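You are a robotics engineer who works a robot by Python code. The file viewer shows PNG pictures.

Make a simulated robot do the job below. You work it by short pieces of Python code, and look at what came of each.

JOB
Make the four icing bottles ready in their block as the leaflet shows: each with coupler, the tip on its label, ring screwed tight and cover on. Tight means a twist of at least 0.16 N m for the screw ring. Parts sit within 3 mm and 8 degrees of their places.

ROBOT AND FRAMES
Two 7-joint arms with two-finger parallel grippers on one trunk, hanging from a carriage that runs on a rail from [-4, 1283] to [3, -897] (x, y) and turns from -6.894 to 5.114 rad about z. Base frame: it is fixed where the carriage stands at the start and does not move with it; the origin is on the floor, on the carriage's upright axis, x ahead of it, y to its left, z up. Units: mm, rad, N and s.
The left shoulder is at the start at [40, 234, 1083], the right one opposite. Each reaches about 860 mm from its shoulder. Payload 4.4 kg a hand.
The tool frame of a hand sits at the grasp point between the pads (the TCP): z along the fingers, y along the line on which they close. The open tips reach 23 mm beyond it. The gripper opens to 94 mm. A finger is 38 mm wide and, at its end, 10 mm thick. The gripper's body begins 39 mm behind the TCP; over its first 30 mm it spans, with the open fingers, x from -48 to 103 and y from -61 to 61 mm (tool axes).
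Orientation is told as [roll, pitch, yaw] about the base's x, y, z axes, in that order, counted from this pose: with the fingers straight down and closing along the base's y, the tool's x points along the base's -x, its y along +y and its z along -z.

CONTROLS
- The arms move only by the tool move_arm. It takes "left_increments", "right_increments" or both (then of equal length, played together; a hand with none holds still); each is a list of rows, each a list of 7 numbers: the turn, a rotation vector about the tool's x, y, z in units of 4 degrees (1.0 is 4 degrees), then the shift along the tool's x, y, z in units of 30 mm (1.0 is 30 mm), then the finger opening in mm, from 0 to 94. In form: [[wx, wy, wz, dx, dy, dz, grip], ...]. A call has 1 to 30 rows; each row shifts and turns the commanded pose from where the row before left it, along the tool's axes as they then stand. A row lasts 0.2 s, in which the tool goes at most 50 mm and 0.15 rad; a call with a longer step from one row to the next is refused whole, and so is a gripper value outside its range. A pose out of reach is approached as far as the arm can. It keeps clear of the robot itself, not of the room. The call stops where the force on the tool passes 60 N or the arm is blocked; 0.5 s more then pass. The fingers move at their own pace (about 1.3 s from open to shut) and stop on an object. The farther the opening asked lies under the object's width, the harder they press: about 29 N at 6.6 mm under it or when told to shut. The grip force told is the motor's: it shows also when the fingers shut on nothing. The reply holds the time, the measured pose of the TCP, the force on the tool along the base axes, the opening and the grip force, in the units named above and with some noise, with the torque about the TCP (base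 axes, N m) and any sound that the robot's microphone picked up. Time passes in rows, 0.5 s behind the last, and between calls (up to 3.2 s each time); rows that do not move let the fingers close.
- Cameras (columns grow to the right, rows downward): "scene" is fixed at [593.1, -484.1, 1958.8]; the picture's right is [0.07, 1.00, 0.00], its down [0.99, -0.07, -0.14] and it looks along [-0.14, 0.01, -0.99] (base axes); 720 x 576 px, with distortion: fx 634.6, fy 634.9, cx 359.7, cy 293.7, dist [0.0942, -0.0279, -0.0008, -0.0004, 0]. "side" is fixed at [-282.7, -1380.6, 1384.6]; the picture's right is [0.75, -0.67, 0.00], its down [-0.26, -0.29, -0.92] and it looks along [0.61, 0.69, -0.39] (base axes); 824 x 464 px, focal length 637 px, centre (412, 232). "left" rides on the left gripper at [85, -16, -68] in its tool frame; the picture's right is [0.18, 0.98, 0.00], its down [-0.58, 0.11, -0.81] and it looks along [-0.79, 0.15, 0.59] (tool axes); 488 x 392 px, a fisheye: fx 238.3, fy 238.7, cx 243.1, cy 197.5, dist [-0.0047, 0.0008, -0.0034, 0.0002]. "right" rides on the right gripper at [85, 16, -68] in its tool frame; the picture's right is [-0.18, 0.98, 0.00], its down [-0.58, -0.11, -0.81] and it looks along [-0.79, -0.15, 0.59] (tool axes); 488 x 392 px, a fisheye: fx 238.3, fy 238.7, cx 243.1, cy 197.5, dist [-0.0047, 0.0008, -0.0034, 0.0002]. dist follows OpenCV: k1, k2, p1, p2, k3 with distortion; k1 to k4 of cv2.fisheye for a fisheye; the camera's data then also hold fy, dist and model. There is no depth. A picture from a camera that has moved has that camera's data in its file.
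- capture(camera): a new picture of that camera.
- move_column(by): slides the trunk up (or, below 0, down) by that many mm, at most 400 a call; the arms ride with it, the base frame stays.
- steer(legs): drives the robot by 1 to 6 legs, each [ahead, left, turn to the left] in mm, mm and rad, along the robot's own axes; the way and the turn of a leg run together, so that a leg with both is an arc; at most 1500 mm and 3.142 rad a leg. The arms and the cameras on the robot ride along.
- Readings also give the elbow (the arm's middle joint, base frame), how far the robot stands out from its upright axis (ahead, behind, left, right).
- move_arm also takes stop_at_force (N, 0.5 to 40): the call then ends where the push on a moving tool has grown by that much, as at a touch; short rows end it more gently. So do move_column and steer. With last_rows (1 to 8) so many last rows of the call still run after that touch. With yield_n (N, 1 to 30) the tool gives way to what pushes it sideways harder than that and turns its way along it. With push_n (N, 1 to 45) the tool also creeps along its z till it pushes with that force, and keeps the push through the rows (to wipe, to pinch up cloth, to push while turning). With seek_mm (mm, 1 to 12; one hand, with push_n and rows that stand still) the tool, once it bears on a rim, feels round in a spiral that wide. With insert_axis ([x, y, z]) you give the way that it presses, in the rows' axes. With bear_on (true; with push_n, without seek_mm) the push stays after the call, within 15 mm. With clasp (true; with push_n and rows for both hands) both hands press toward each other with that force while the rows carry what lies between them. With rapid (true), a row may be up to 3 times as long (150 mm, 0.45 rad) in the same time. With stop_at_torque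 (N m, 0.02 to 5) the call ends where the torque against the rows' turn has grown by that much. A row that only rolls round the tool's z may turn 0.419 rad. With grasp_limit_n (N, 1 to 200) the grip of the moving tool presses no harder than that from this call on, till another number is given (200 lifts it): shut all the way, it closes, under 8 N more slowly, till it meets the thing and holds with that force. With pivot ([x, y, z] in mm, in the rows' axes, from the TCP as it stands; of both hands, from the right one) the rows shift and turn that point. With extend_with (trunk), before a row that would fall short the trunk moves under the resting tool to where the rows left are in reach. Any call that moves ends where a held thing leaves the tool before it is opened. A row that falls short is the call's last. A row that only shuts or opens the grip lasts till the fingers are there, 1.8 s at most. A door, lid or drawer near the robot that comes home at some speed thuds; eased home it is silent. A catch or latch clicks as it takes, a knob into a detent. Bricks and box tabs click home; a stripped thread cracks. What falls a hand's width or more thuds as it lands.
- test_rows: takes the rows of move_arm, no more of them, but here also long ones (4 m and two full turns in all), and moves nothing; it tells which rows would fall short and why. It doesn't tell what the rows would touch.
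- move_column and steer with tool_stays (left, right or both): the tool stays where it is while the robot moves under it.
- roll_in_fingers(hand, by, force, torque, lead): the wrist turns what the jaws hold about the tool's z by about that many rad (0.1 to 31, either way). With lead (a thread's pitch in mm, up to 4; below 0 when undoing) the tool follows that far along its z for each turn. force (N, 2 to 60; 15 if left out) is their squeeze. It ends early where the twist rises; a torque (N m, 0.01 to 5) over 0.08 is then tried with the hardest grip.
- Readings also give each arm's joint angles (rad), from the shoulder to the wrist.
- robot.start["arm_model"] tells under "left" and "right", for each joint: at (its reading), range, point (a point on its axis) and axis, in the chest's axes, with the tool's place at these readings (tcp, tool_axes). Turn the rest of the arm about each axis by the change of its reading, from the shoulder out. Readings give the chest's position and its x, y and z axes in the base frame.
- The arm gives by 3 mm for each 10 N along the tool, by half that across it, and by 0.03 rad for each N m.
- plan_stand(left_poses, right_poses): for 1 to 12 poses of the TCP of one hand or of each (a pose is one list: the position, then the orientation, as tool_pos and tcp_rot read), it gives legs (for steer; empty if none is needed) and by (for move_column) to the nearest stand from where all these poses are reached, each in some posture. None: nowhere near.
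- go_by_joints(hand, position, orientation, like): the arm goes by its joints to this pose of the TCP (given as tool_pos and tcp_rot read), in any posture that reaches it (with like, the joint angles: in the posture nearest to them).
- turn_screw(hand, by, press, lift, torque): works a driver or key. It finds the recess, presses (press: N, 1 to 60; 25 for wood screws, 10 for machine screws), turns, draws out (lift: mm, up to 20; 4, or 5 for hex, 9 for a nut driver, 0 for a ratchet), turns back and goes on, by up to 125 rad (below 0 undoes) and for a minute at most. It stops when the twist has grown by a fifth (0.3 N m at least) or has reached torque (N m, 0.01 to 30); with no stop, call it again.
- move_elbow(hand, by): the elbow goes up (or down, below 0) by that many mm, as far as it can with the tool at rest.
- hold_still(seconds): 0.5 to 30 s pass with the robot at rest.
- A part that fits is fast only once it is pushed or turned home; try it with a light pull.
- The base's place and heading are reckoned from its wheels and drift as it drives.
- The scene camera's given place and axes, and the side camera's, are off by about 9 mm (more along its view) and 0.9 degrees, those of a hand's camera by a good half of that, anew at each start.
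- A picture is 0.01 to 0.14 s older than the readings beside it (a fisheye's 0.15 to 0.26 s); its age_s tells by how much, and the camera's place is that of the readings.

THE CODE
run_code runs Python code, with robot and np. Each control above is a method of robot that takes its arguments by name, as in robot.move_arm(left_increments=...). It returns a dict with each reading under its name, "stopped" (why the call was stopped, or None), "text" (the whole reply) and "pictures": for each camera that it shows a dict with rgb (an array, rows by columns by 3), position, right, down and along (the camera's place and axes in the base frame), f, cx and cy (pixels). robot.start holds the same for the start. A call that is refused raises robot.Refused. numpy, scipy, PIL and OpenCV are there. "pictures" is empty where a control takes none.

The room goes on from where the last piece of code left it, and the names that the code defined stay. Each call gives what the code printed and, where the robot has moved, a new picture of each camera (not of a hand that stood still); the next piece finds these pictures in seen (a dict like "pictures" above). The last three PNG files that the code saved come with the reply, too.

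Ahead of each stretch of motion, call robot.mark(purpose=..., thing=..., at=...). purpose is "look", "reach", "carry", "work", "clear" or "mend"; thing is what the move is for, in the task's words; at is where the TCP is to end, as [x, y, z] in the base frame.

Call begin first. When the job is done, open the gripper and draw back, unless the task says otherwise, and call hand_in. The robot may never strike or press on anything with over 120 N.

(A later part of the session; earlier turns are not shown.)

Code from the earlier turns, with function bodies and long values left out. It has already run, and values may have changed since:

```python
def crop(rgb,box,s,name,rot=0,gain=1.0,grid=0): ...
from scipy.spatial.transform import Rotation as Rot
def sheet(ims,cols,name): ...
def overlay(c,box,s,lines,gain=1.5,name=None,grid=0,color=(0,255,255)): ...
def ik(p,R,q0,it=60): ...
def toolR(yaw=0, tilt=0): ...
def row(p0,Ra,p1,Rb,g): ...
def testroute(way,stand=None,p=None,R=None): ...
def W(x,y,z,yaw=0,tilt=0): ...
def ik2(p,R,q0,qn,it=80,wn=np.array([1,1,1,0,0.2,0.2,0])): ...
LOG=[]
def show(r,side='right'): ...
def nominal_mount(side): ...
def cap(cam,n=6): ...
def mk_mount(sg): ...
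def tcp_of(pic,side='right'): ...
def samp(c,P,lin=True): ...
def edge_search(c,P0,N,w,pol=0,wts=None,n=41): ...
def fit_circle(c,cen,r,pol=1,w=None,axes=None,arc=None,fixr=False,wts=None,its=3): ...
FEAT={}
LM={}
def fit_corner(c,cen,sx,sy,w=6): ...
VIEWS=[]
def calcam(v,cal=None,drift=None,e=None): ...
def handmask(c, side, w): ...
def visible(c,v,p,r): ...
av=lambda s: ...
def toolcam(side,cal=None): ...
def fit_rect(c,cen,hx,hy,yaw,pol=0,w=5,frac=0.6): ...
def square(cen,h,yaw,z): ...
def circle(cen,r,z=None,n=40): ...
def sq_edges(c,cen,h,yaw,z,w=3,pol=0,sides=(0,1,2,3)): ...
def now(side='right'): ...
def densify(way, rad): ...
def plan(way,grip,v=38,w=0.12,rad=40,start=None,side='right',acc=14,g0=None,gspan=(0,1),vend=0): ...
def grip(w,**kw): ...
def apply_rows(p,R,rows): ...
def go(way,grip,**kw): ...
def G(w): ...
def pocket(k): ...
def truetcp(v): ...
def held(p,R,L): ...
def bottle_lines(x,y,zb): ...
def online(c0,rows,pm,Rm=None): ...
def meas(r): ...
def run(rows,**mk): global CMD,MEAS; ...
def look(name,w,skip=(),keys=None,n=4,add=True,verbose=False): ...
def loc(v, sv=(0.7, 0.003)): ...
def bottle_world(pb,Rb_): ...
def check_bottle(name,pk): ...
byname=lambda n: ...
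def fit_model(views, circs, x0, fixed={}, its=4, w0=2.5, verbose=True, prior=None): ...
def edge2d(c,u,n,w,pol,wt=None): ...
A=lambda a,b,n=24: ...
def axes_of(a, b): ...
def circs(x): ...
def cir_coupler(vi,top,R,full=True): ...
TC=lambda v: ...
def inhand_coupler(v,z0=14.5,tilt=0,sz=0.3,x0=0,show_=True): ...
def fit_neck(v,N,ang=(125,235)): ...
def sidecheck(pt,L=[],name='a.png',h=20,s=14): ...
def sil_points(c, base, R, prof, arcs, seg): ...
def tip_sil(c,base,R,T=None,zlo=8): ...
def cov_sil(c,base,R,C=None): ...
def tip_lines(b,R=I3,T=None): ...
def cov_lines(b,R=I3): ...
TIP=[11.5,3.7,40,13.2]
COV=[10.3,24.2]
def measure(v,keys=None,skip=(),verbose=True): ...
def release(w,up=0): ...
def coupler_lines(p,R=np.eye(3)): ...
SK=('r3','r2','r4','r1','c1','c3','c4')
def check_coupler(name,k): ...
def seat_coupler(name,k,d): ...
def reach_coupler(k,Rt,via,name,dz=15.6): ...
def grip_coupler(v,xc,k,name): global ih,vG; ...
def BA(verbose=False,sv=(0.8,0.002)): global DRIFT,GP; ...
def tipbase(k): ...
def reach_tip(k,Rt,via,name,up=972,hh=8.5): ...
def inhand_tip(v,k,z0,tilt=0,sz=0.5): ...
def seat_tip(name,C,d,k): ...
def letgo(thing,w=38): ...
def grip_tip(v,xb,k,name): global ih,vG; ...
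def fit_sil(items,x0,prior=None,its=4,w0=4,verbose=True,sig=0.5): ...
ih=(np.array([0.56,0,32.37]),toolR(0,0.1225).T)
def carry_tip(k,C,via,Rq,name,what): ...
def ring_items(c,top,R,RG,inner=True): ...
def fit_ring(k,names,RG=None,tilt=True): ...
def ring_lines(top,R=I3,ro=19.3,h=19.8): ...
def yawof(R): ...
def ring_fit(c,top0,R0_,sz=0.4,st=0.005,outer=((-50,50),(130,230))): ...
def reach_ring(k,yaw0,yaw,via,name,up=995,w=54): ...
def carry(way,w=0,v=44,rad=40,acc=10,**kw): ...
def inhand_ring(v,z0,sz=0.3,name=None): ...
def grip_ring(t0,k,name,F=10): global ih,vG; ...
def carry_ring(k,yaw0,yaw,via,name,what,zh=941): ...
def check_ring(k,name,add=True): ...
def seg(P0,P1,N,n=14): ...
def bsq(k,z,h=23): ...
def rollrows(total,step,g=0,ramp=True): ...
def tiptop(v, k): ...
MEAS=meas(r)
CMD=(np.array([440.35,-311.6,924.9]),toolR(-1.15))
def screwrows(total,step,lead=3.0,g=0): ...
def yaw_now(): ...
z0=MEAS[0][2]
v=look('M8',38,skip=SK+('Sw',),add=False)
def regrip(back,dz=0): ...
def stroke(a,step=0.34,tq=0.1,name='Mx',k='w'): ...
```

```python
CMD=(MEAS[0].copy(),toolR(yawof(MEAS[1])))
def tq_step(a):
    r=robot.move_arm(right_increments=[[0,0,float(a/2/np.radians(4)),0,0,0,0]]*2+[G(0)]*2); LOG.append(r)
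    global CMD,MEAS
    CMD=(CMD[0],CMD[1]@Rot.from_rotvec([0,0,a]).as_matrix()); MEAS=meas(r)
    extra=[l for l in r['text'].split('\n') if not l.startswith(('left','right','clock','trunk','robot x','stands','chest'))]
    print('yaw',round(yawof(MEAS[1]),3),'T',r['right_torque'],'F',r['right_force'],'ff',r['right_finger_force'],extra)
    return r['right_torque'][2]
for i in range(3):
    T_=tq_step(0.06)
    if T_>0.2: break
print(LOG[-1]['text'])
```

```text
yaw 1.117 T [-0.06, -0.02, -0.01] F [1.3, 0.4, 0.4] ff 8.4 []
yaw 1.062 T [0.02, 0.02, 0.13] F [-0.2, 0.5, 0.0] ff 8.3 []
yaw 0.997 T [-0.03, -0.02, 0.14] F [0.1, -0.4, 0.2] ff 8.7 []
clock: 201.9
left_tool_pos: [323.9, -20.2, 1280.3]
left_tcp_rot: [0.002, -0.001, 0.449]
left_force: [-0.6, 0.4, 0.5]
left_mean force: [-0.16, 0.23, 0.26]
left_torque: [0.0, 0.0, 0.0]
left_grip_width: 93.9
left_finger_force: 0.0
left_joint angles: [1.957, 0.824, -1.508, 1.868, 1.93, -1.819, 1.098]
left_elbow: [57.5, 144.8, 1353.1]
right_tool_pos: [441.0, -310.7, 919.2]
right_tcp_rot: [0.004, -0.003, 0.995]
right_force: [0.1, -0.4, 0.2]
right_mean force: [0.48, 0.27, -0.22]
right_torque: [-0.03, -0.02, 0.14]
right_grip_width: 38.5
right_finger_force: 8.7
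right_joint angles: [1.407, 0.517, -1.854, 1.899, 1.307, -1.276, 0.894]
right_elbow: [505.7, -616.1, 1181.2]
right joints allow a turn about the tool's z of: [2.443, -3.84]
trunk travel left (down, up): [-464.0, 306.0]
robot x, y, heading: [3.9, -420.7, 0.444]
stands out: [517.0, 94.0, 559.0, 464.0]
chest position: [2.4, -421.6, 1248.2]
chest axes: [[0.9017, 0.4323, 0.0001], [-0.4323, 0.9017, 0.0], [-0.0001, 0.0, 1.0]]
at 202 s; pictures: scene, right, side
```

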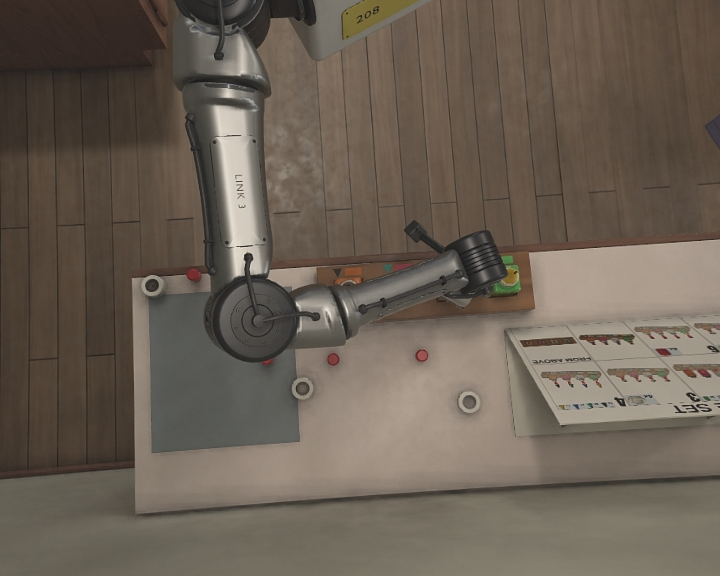

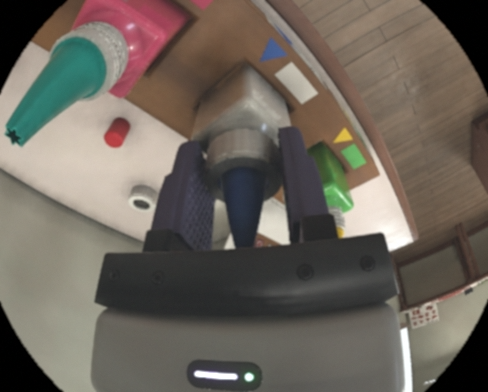

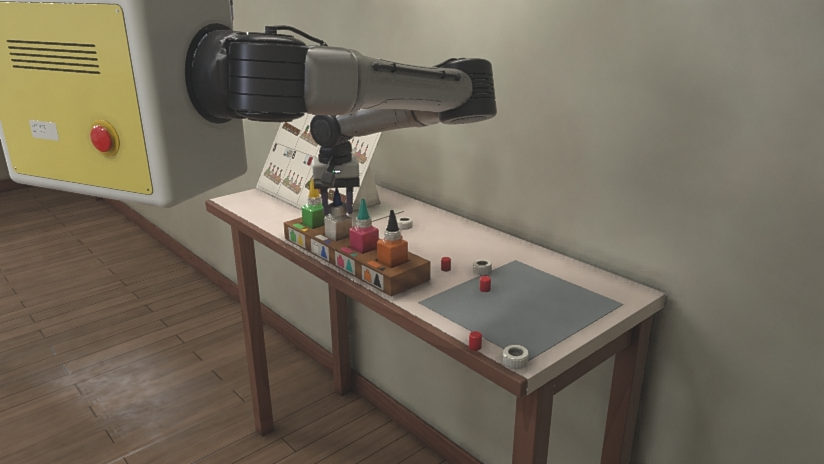

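```python
r=robot.move_arm(right_increments=[G(0)],grasp_limit_n=22); LOG.append(r); print(r['right_finger_force'],r['right_torque'],r['right_grip_width'])
v0=cap('right',4)
for i in range(2):
    T_=tq_step(0.08)
    if T_>0.215: break
v1=cap('right',4)
sheet([crop(x['rgb'],(200,100,290,190),7,None,gain=1.8) for x in (v0,v1)],2,'a.png')
```

```text
19.4 [-0.05, 0.02, 0.02] 38.0
yaw 0.926 T [-0.01, 0.02, 0.2] F [0.3, 0.3, -0.7] ff 19.0 []
yaw 0.842 T [0.02, 0.01, 0.17] F [-1.6, -0.4, -0.3] ff 18.7 []
at 204 s; pictures: scene, right, side, a.png
```

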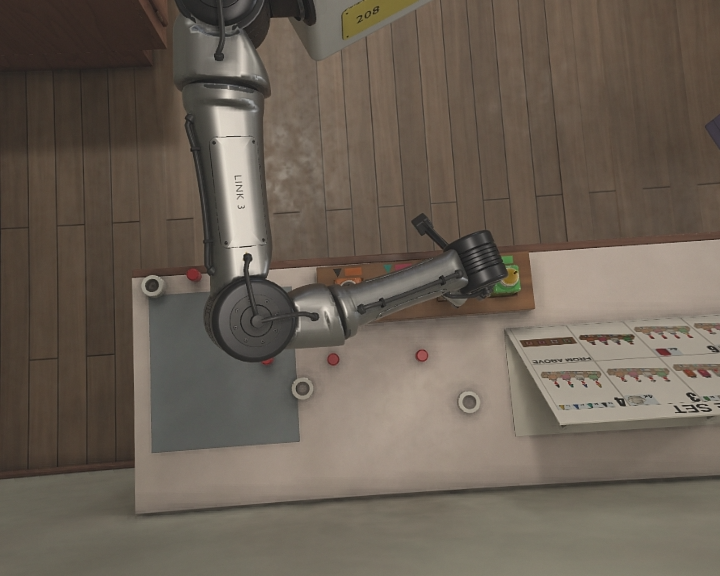

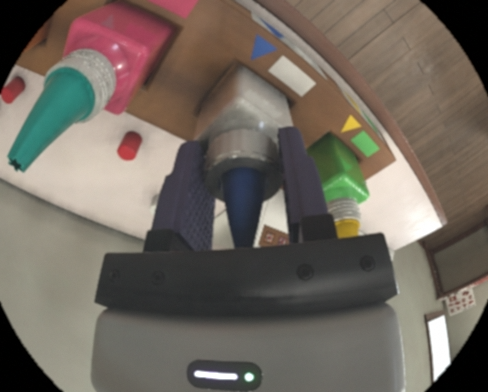

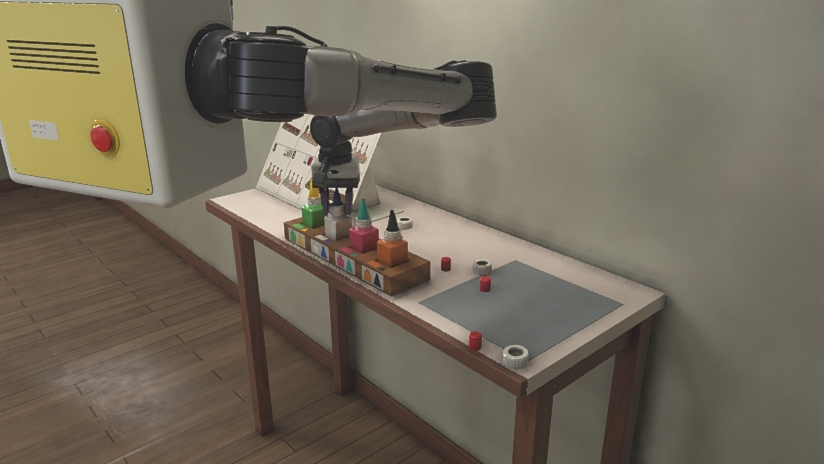

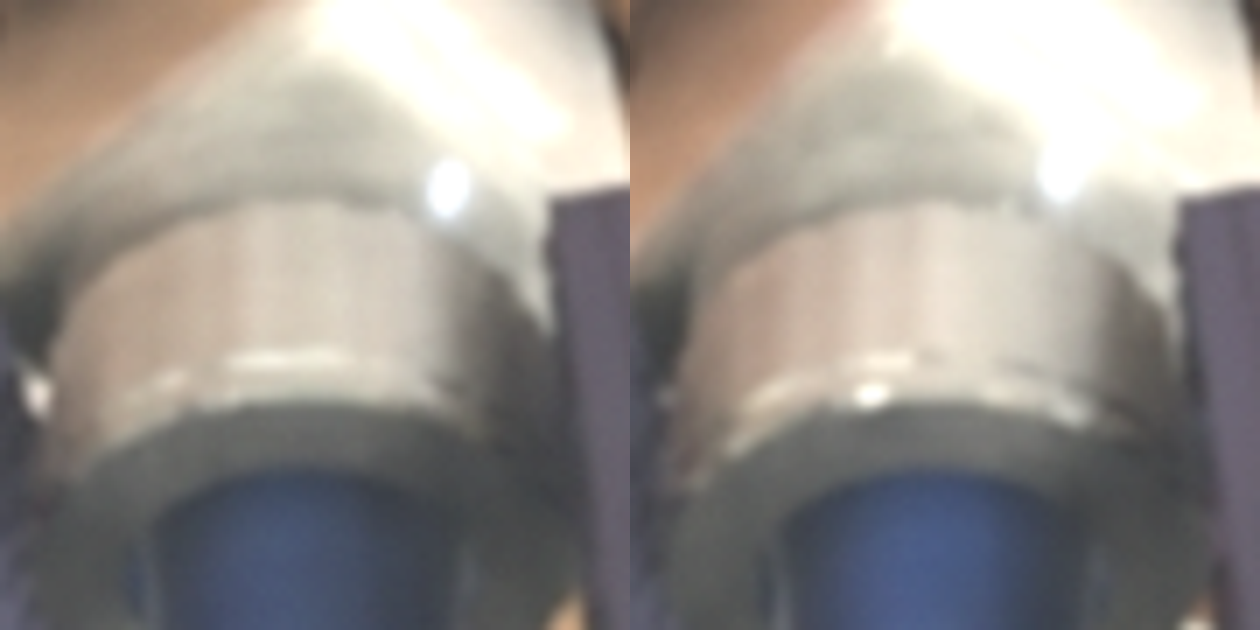

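```python
T_=tq_step(0.12)
if T_<0.27: T_=tq_step(0.10)
```

```text
yaw 0.718 T [-0.04, -0.02, 0.18] F [0.5, 0.4, -1.3] ff 17.2 []
yaw 0.621 T [-0.01, 0.0, 0.24] F [-0.2, -0.1, -1.1] ff 22.5 []
at 207 s; pictures: scene, right, side
```

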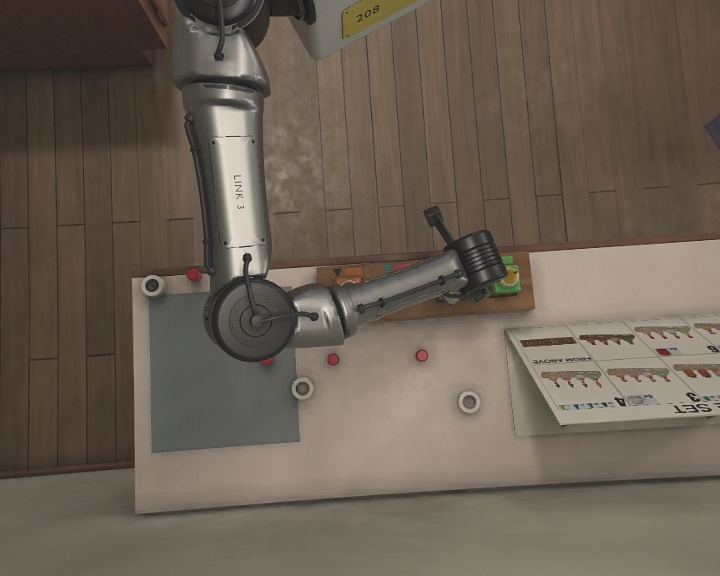

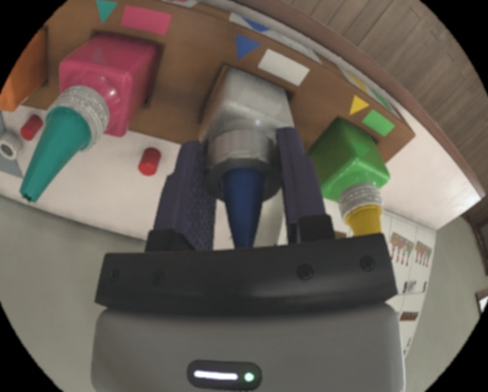

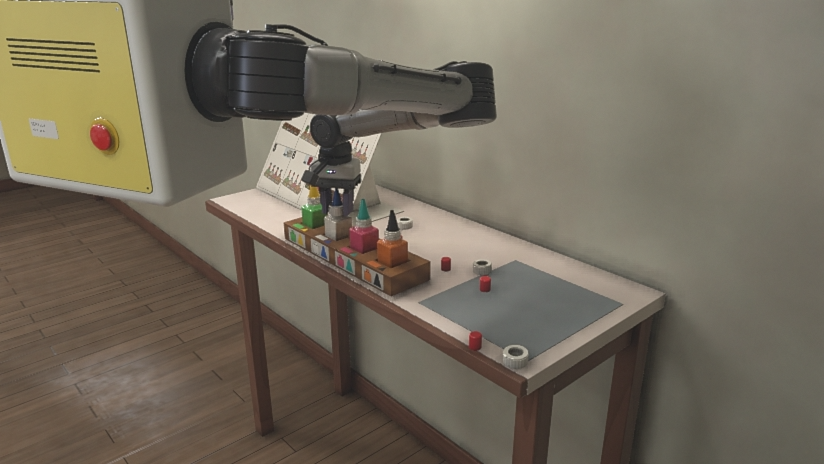

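```python
robot.mark(purpose='work',thing='screw ring on the white bottle, turn tight',at=[441.0,-311.0,919.5])
tq_step(0.08)
print(LOG[-1]['text'])
```

```text
yaw 0.545 T [0.02, 0.0, 0.3] F [0.0, -0.4, 0.3] ff 22.0 []
clock: 207.5
left_tool_pos: [323.8, -20.2, 1280.0]
left_tcp_rot: [0.002, -0.001, 0.449]
left_force: [-0.1, -0.3, -0.1]
left_mean force: [0.24, 0.23, -0.08]
left_torque: [0.01, -0.02, 0.02]
left_grip_width: 93.9
left_finger_force: 0.1
left_joint angles: [1.953, 0.826, -1.508, 1.871, 1.929, -1.815, 1.098]
left_elbow: [58.7, 143.4, 1351.6]
right_tool_pos: [440.8, -311.1, 919.2]
right_tcp_rot: [0.001, -0.002, 0.546]
right_force: [0.0, -0.4, 0.3]
right_mean force: [0.22, 0.07, 0.54]
right_torque: [0.02, 0.0, 0.3]
right_grip_width: 36.7
right_finger_force: 22.0
right_joint angles: [1.374, 0.522, -1.819, 1.899, 1.286, -1.304, 1.339]
right_elbow: [505.9, -615.1, 1173.4]
right joints allow a turn about the tool's z of: [1.745, -4.363]
trunk travel left (down, up): [-464.0, 306.0]
robot x, y, heading: [3.9, -420.7, 0.444]
stands out: [517.0, 94.0, 559.0, 465.0]
chest position: [0.9, -421.6, 1248.1]
chest axes: [[0.9017, 0.4323, 0.0], [-0.4323, 0.9017, 0.0], [0.0, 0.0, 1.0]]
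at 208 s; pictures: scene, right, side
```

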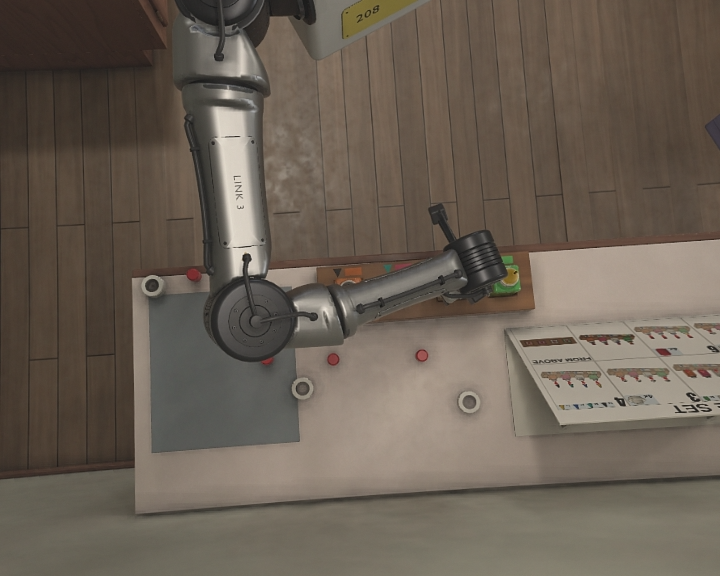

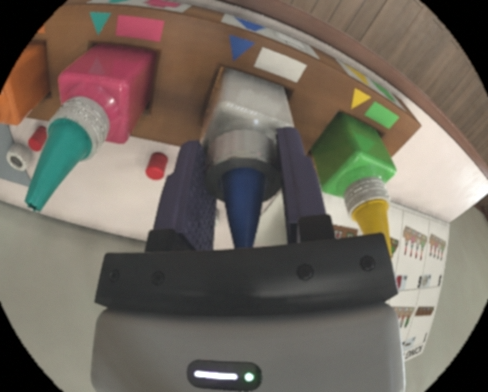

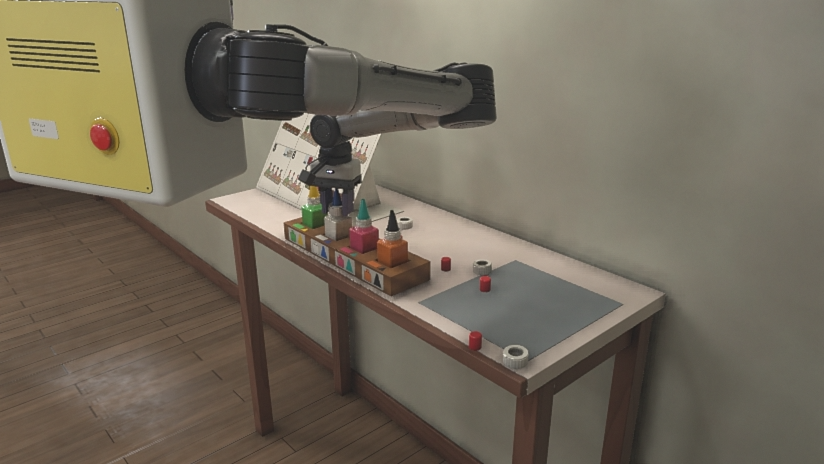

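```python
letgo('screw ring on the white bottle',50)
FEAT.pop('Sw',None)
CMD=(CMD[0],toolR(yawof(CMD[1])))
v,xr=reach_ring('r4',yawof(CMD[1]),1.7,[(505,-308,990)],'R4',up=998)
```

```text
1 rows t 208.5 F [-0.2, -1.0, 0.2] T [-0.01, 0.0, -0.01] w 50.7 ff 0.1 q [1.374, 0.522, -1.817, 1.897, 1.286, -1.306, 1.349] elb [507.9, -615.7, 1172.4]
   tcp [ 440.84 -311.08  918.81] [0.4, -2.4, 534.3] cmd [ 441.15 -311.01  919.58] [0.0, 0.0, 530.1] ["right joints allow a turn about the tool's z of: [1.745, -4.363]"]
17 rows t 212.1 F [-0.8, -0.1, 0.4] T [0.02, 0.0, -0.01] w 54.5 ff 0.0 q [1.26, 0.302, -1.805, 0.918, 1.515, -1.14, -0.592] elb [483.3, -540.6, 1126.1]
   tcp [ 647.45 -291.67  826.71] [-4.0, 5.6, 1705.5] cmd [ 647.01 -291.34  825.7 ] [0.0, 0.0, 1700.0] ["right joints allow a turn about the tool's z of: [3.491, -2.269]"]
   loc [] e [0. 0. 0.] [0. 0. 0.] tcp [ 647.45 -291.67  826.71] [  -3.97    5.58 1705.48]
fit [ 646.64 -289.23  818.51    0.     -0.  ] med px, used [0.18 0.74] sd [0.12 0.37 0.31 0.   0.  ]
ring [ 647.01 -291.04  818.1 ] seen [ 646.64 -289.23  818.51] in tool [-2.57  0.51  8.19]
at 212 s; pictures: scene, right, side, a.png
```

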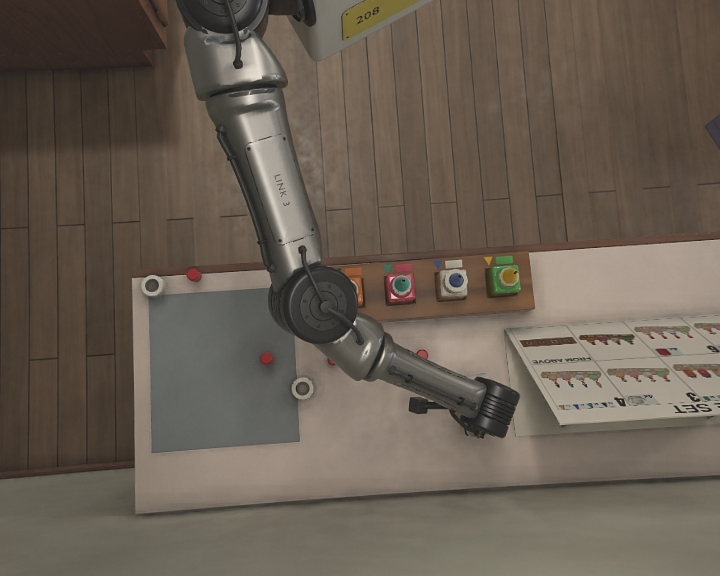

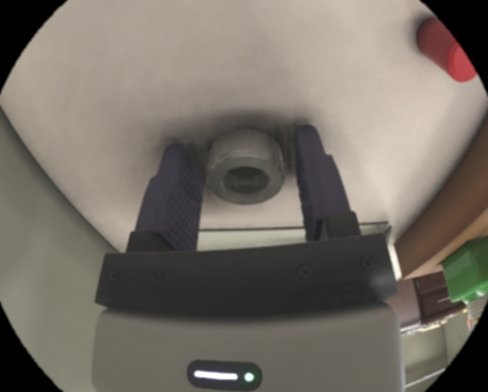

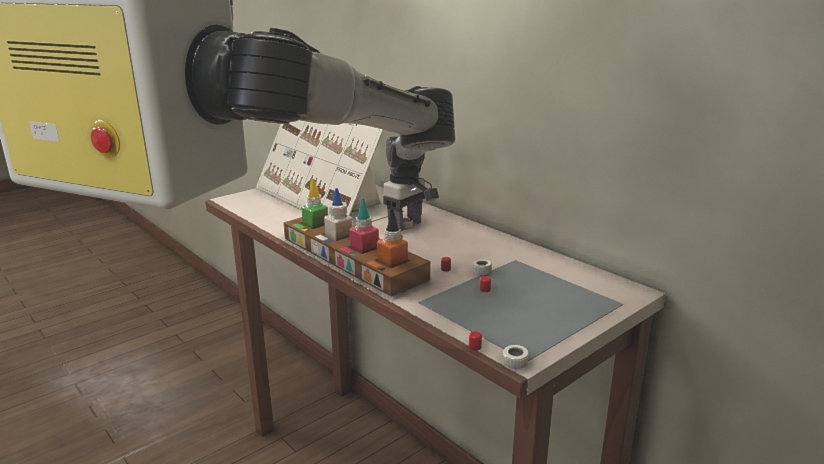

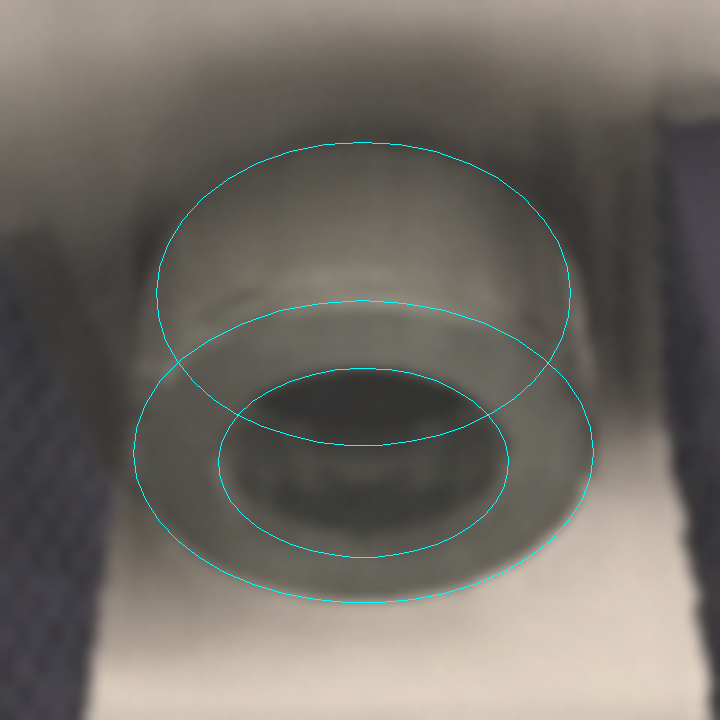

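```python
print('previous in-hand',ih)
robot.mark(purpose='reach',thing='screw ring',at=[646.6,-289.2,825.7])
grip_ring([-2.4,0.7,8.0],'r4','G4')
print(ih)
```

```text
previous in-hand (array([-0.75, -0.28,  8.01]), array([[-1., -0., -0.],
       [ 0.,  1., -0.],
       [ 0., -0., -1.]]))
2 rows t 214.1 F [0.8, 0.0, -0.1] T [-0.01, 0.0, -0.04] w 37.0 ff 8.4 q [1.258, 0.297, -1.801, 0.918, 1.511, -1.14, -0.586] elb [489.6, -537.7, 1123.1]
   tcp [ 645.07 -288.76  825.5 ] [-4.4, 7.1, 1705.8] cmd [ 646.   -289.05  825.7 ] [0.0, 0.0, 1700.0] ["right joints allow a turn about the tool's z of: [3.491, -2.269]"]
fit [ 0.2  -0.5   8.03  0.   -0.01] med px, used [0.09 0.62] sd [0.33 0.14 0.29 0.01 0.01]
(array([ 0.2 , -0.5 ,  8.03]), array([[-1.  , -0.  ,  0.01],
       [ 0.  ,  1.  ,  0.  ],
       [-0.01,  0.  , -1.  ]]))
at 214 s; pictures: scene, right, side, b.png
```

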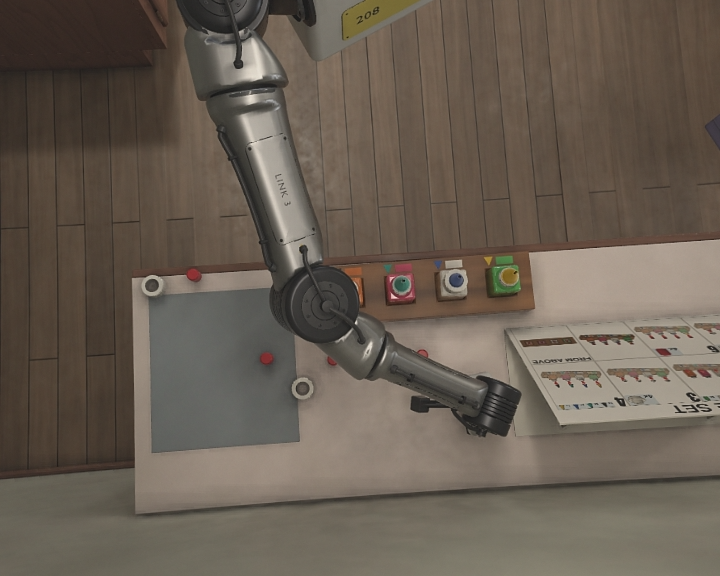

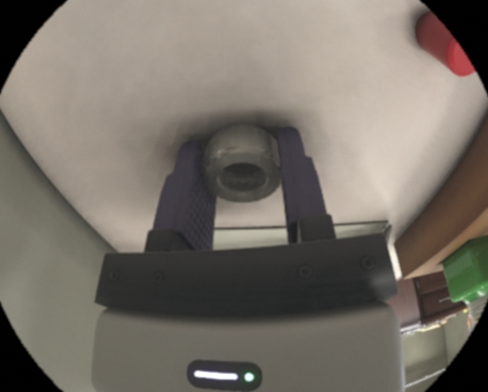

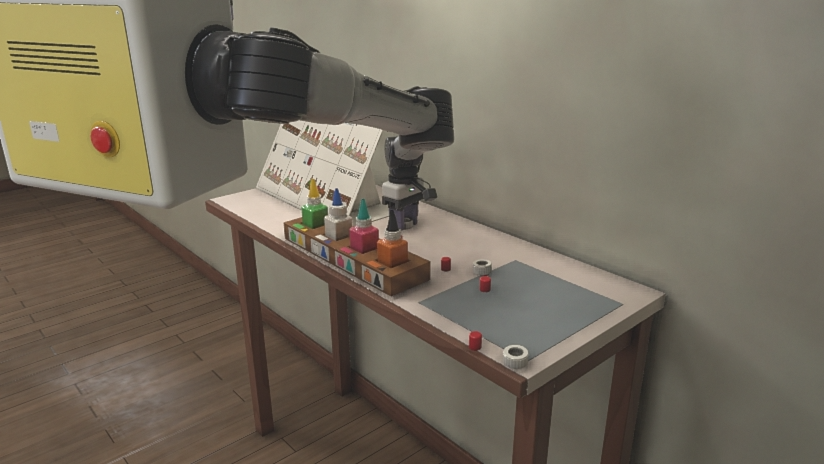

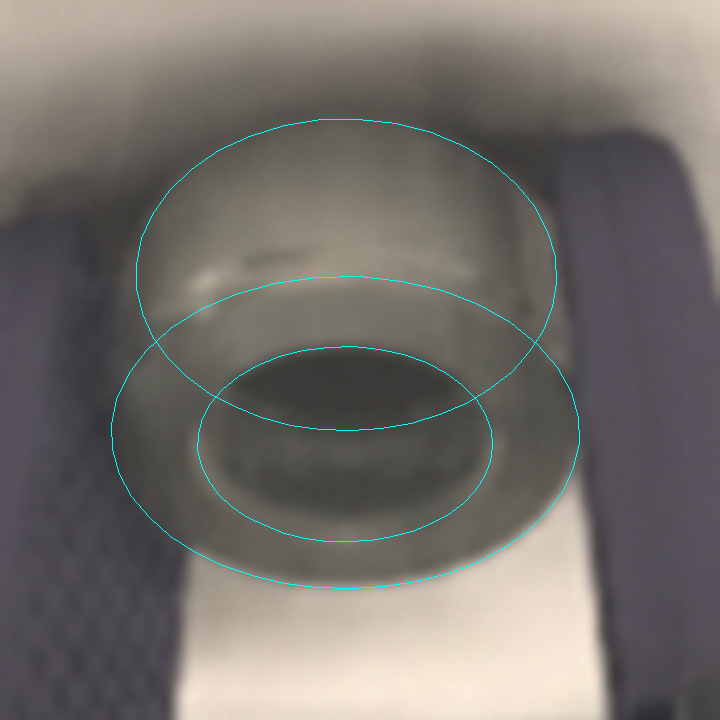

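```python
v,d=carry_ring('g',1.7,4.35,[(530,-305,985)],'Kg','green'); print(d)
```

```text
25 rows t 219.5 F [0.1, -0.1, 0.0] T [-0.01, 0.0, -0.01] w 37.1 ff 8.2 q [1.471, 0.283, -1.859, 1.669, 1.443, -1.272, -2.484] elb [501.8, -527.0, 1201.9]
   tcp [ 440.19 -221.8   940.9 ] [0.8, -5.7, -1932.5] cmd [ 440.26 -221.37  941.03] [0.0, 0.0, -1933.2] ["right joints allow a turn about the tool's z of: [5.585, -0.524]"]
    matB [ 0.16 -0.84] 0 0.1 
    V4 [-0.41 -1.14] [0.16 1.  ] 
   loc ['matB', 'V4'] e [ 0.25  0.3  -0.19] [ 0.97 -1.09 -0.28] tcp [ 440.49 -221.42  940.59] [    1.46    -4.42 -1932.83]
fit [ 0.25 -0.45  7.96  0.   -0.01] med px, used [0.23 0.6 ] sd [0.31 0.11 0.27 0.01 0.01]
ring top [ 440.09 -221.09  932.56] axis [0.01 0.01 1.  ] bottle axis [ 439.86 -221.    907.89]
fit [ 437.48 -224.07] med px, used [0.19 0.9 ] sd [0.23 0.34]
tip seen at [ 437.48 -224.07]
[ -0.23   0.09 -24.67]
at 219 s; pictures: scene, right, side, a.png
```

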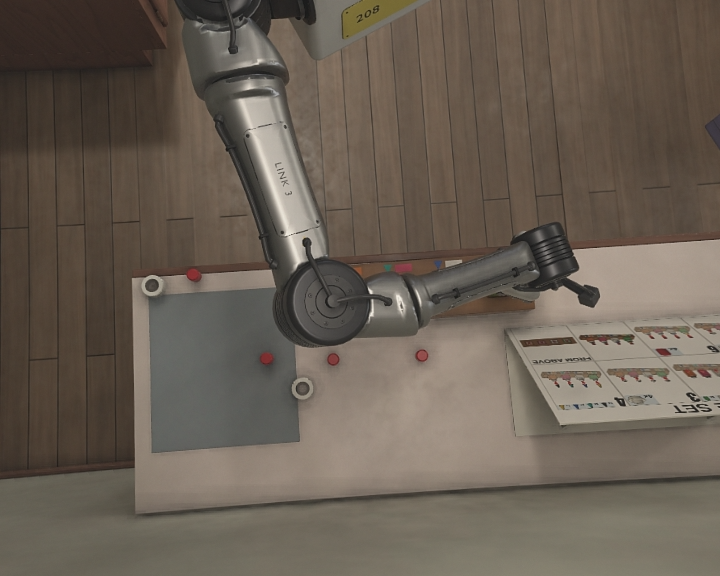

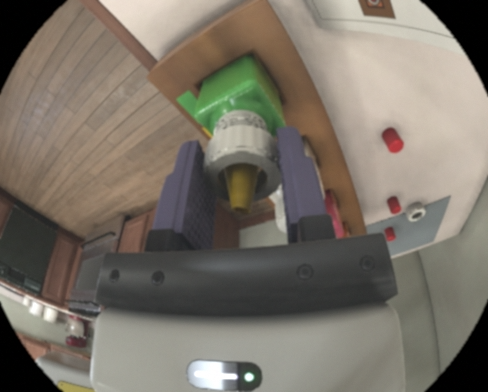

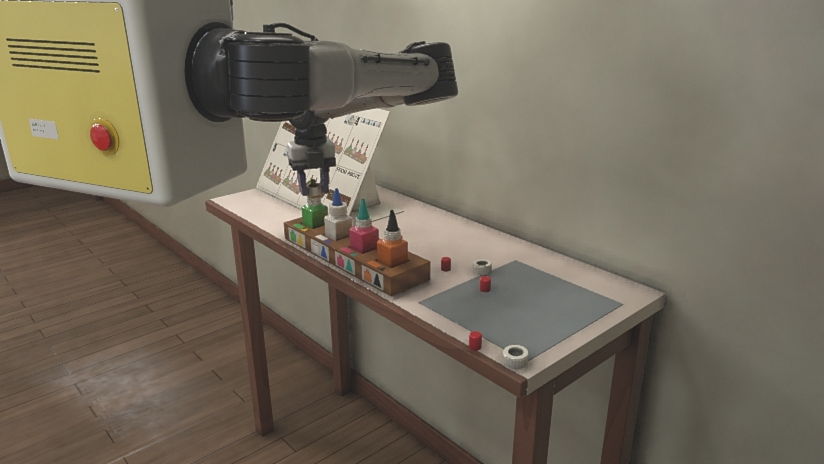

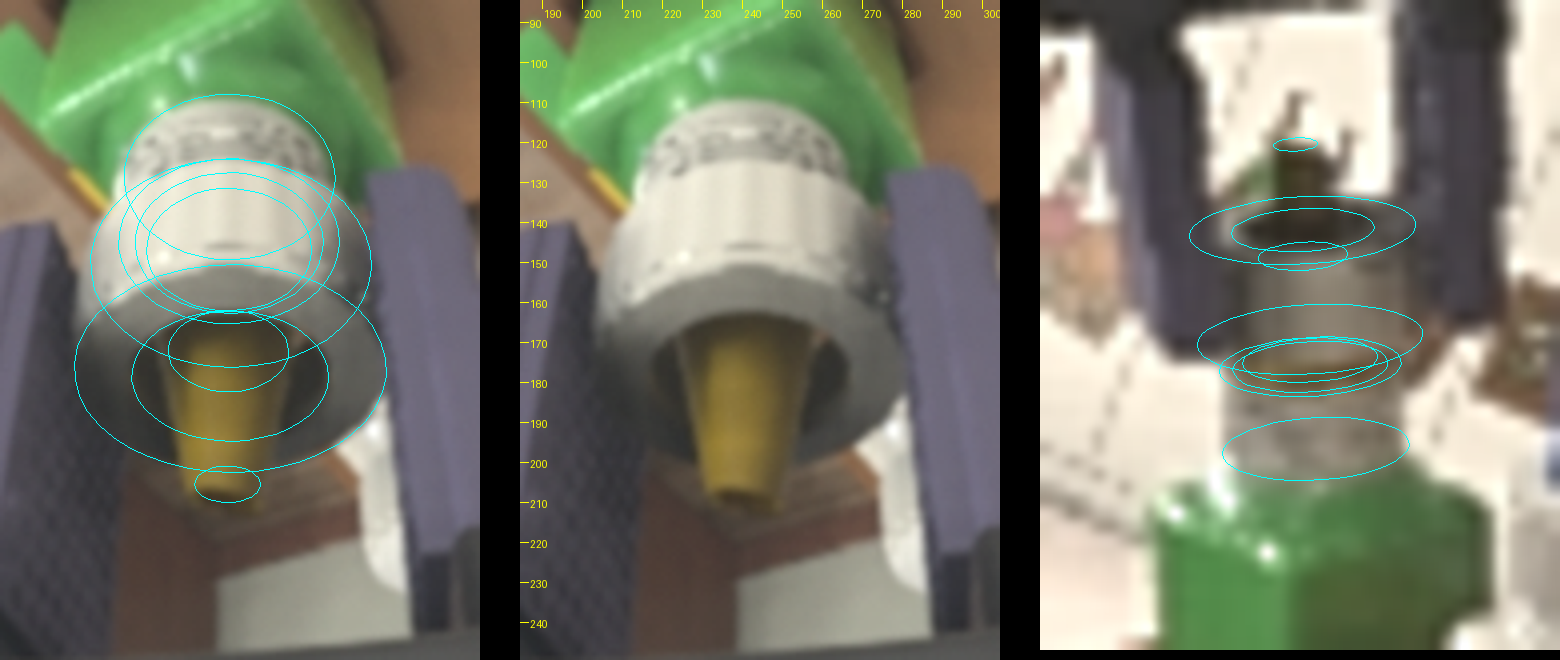

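```python
c=calcam(v,e=v['e']); c['mask']=None
C=np.array([439.86,-221.0,907.9]); p,R=truetcp(v)
L=[[LM['blk1'],LM['blk4'],LM['blk3'],LM['blk2']]]+tip_lines(C)+[circle(C-[0,0,15],16)]
im1=overlay(c,(135,0,345,230),4,L,gain=1.3)
# yellow-ness picture
f=c['f32']; y=(f[...,0]*0.5+f[...,1]*0.5-f[...,2])
yy=np.clip(y*4,0,255).astype(np.uint8); c2=dict(c); c2['rgb']=np.stack([yy]*3,-1)
im2=overlay(c2,(210,150,275,225),12,tip_lines(C),gain=1.0,grid=10)
sheet([im1,im2],2,'a.png')
print(TIP, COV)
print([ (w['name'],np.round(w['tcp'][0],1)) for w in VIEWS[-6:]])
```

```text
[11.5, 3.7, 40, 13.2] [10.3, 24.2]
Traceback (most recent call last):
  File "code94", line 11, in <module>
    print([ (w['name'],np.round(w['tcp'][0],1)) for w in VIEWS[-6:]])
                                ~^^^^^^^
KeyError: 'tcp'
at 219 s; pictures: a.png
```

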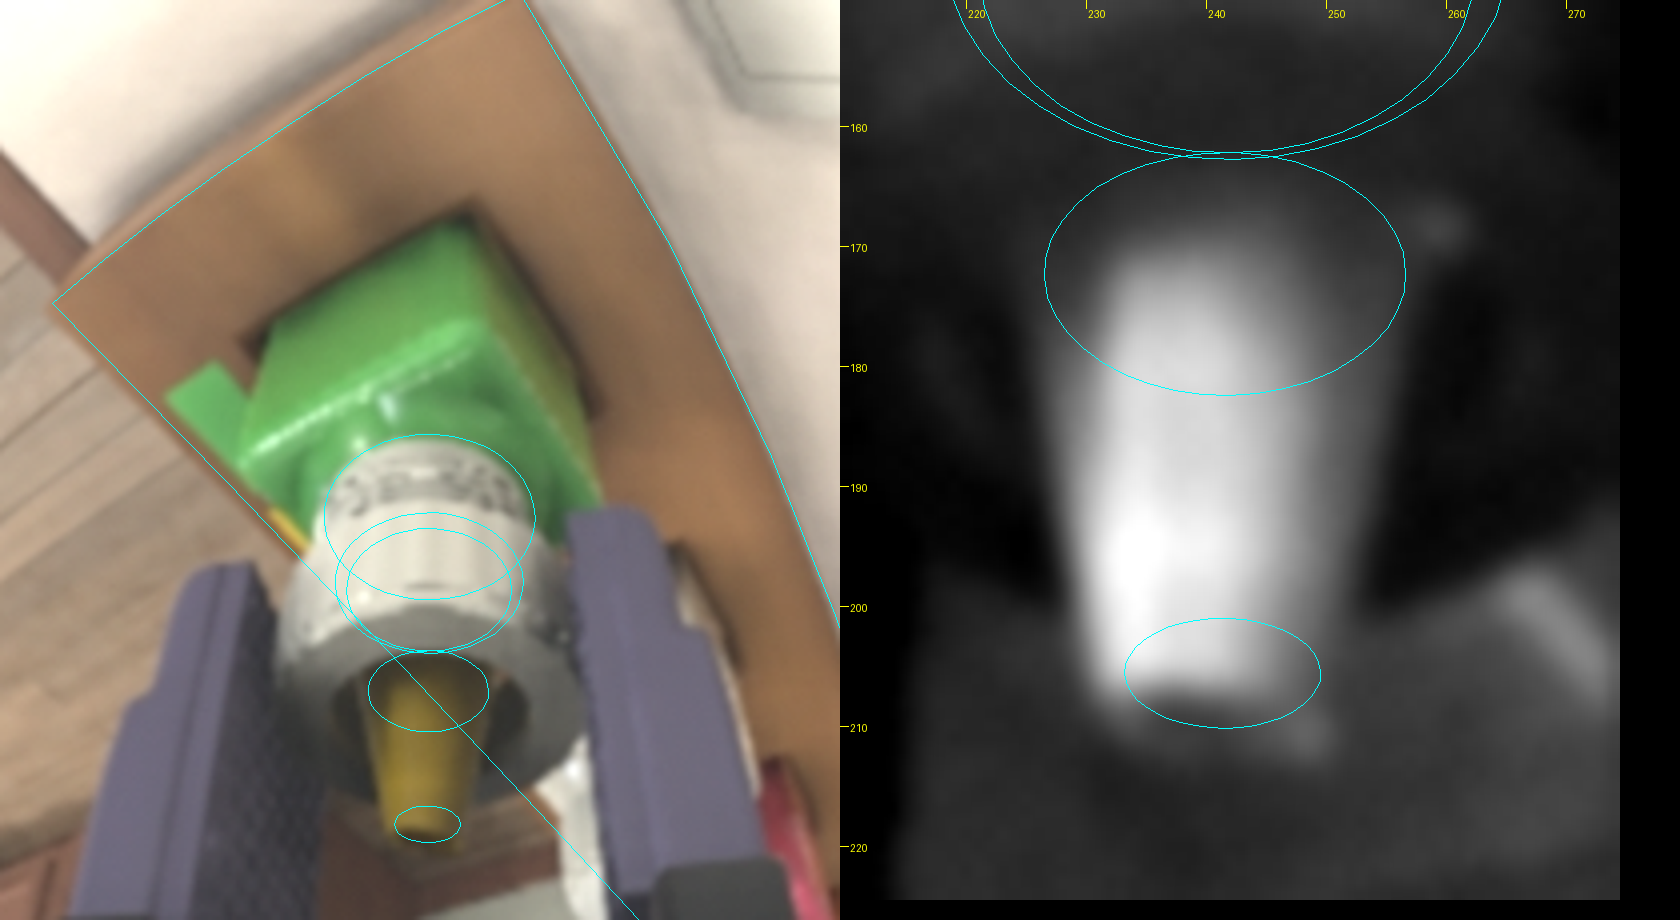

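```python
sh=CMD[1]@np.array([-0.8,-0.5,0]); p0=CMD[0]+sh
robot.mark(purpose='carry',thing='screw ring onto the green bottle\'s coupler',at=[float(p0[0]),float(p0[1]),929.5])
r=go([(np.array([p0[0],p0[1],938.5]),CMD[1]),(np.array([p0[0],p0[1],928.0]),CMD[1])],0,v=4,acc=4,rad=1,stop_at_force=4)
print(r['stopped'])
v,d=check_ring('g','Kg2',add=False); print(d, tiptop(v,'g'))
```

```text
5 rows t 220.9 F [-0.4, 0.5, -0.9] T [0.02, 0.0, 0.01] w 36.9 ff 7.9 q [1.461, 0.279, -1.862, 1.665, 1.431, -1.265, -2.491] elb [499.5, -522.6, 1199.3]
   tcp [ 438.81 -221.22  933.88] [0.2, -6.3, -1923.0] cmd [ 439.51 -221.94  933.88] [0.0, 0.0, -1933.2] ["right joints allow a turn about the tool's z of: [5.585, -0.524]", "stopped in row 5 (right hand): the force on the tool changed by as much as was asked; the commanded pose now lies on the row's line, as far along as the tool got"]
stopped in row 5 (right hand): the force on the tool changed by as much as was asked; the commanded pose now lies on the row's line, as far along as the tool got
    Lg [-1.3   1.63] [ 7.1 13.9] 1.3 REJ
    matB [0.02 2.05] 0 0.1 
    matC [0.07 2.01] 0 0.1 
    V4 [-0.48  0.72] [0.18 1.  ] 
   loc ['matB', 'matC', 'V4'] e [ 0.25 -0.13  0.14] [-0.43 -0.96 -1.42] tcp [ 439.01 -221.31  934.01] [    1.29    -6.37 -1924.41]
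fit [ 1.76 -0.42  7.99 -0.01 -0.02] med px, used [0.2  0.46] sd [0.31 0.11 0.27 0.01 0.01]
ring top [ 438.6  -221.    925.98] axis [0.01 0.01 1.  ] bottle axis [ 439.86 -221.    907.89]
fit [ 441.11 -217.75] med px, used [0.61 0.95] sd [0.18 0.26]
tip seen at [ 441.11 -217.75]
[  1.26  -0.   -18.09] [ 0.21 -0.2  25.61]
at 221 s; pictures: scene, right, side, a.png
```

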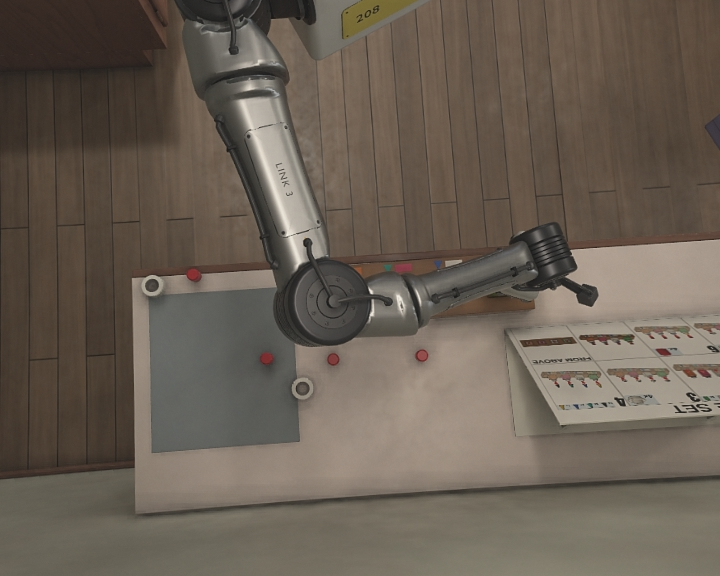

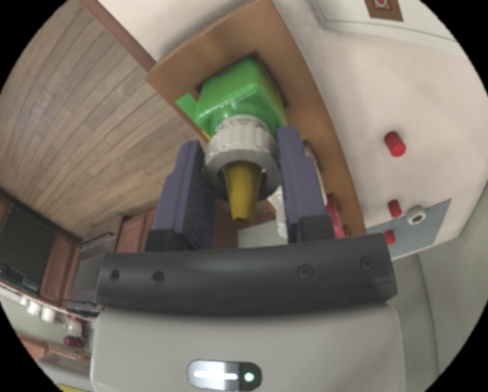

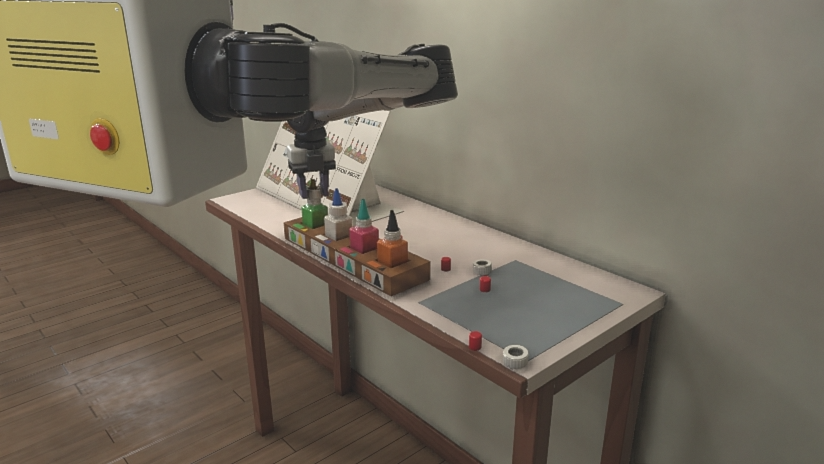

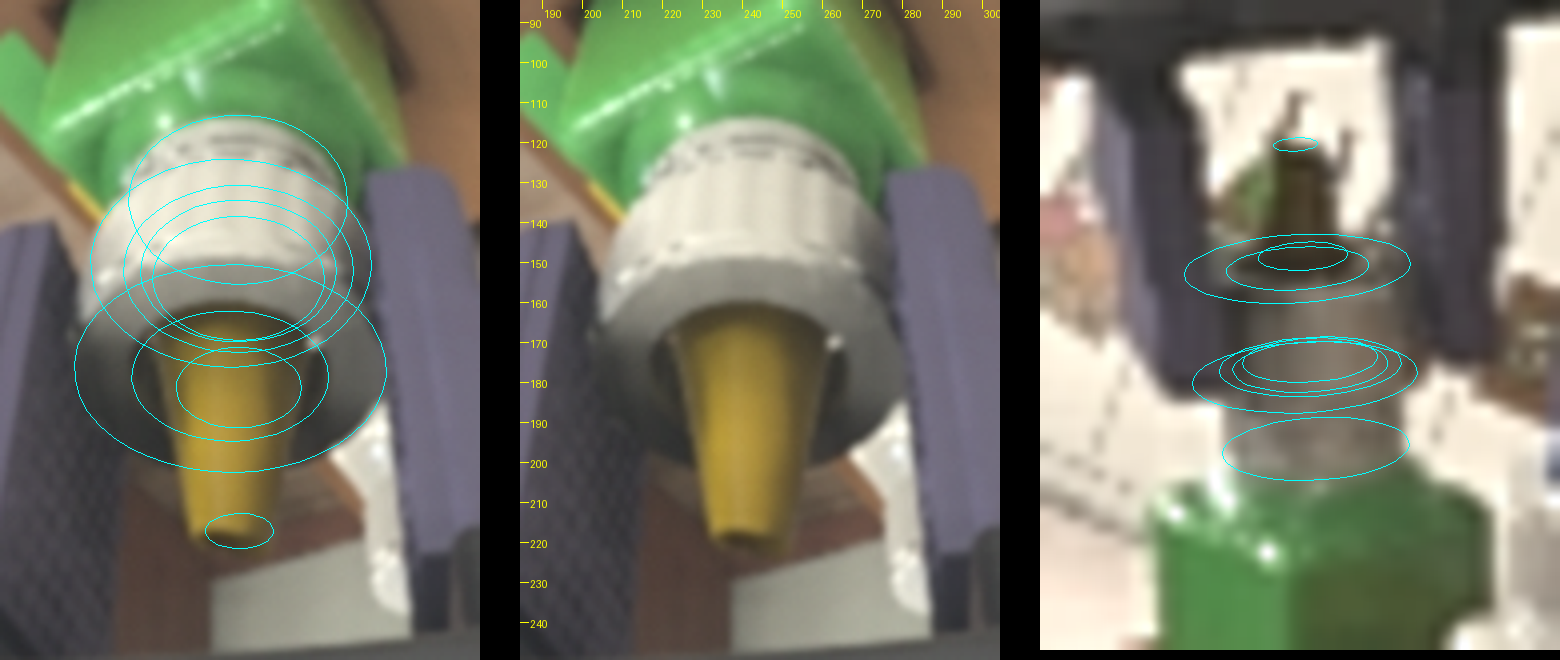

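```python
robot.mark(purpose='carry',thing='screw ring onto the green bottle\'s coupler',at=[439.0,-223.0,929.5])
rows=[[0,0,0,-0.7/30,0,-0.3/30,0],[0,0,0,-0.6/30,0,0,0],G(0)]+[[0,0,0,0,0,1.0/30,0]]*6
r=run(rows,stop_at_force=3.5)
v,d=check_ring('g','Kg3',add=False); print(d, tiptop(v,'g'))
```

```text
9 rows t 223.0 F [0.7, -0.9, 0.4] T [0.01, -0.01, 0.01] w 36.9 ff 7.6 q [1.457, 0.283, -1.864, 1.667, 1.428, -1.265, -2.489] elb [501.7, -526.5, 1199.1]
   tcp [ 439.25 -222.86  932.88] [0.2, -5.7, -1924.5] cmd [ 439.05 -223.16  932.88] [0.0, 0.0, -1933.2] ["right joints allow a turn about the tool's z of: [5.585, -0.524]", "stopped in row 8 (right hand): the force on the tool changed by as much as was asked; the commanded pose now lies on the row's line, as far along as the tool got"]
    Lg [-0.97  1.27] [ 7.1 13.8] 0.84 REJ
    matB [0.3  0.51] 0 0.1 
    V4 [-0.26 -0.12] [0.18 1.  ] 
   loc ['matB', 'V4'] e [ 0.19  0.08 -0.04] [ 0.07 -0.72 -0.98] tcp [ 439.41 -222.74  932.8 ] [    0.83    -5.41 -1925.5 ]
fit [ 1.71 -0.4   8.15 -0.01  0.01] med px, used [0.12 0.44] sd [0.32 0.11 0.27 0.01 0.02]
ring top [ 439.   -222.41  924.78] axis [0.01 0.01 1.  ] bottle axis [ 439.86 -221.    907.89]
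fit [ 436.51 -225.53] med px, used [0.38 0.9 ] sd [0.19 0.27]
tip seen at [ 436.51 -225.53]
[  0.86   1.41 -16.88] [ 0.12 -0.96 22.93]
at 223 s; pictures: scene, side, a.png
```

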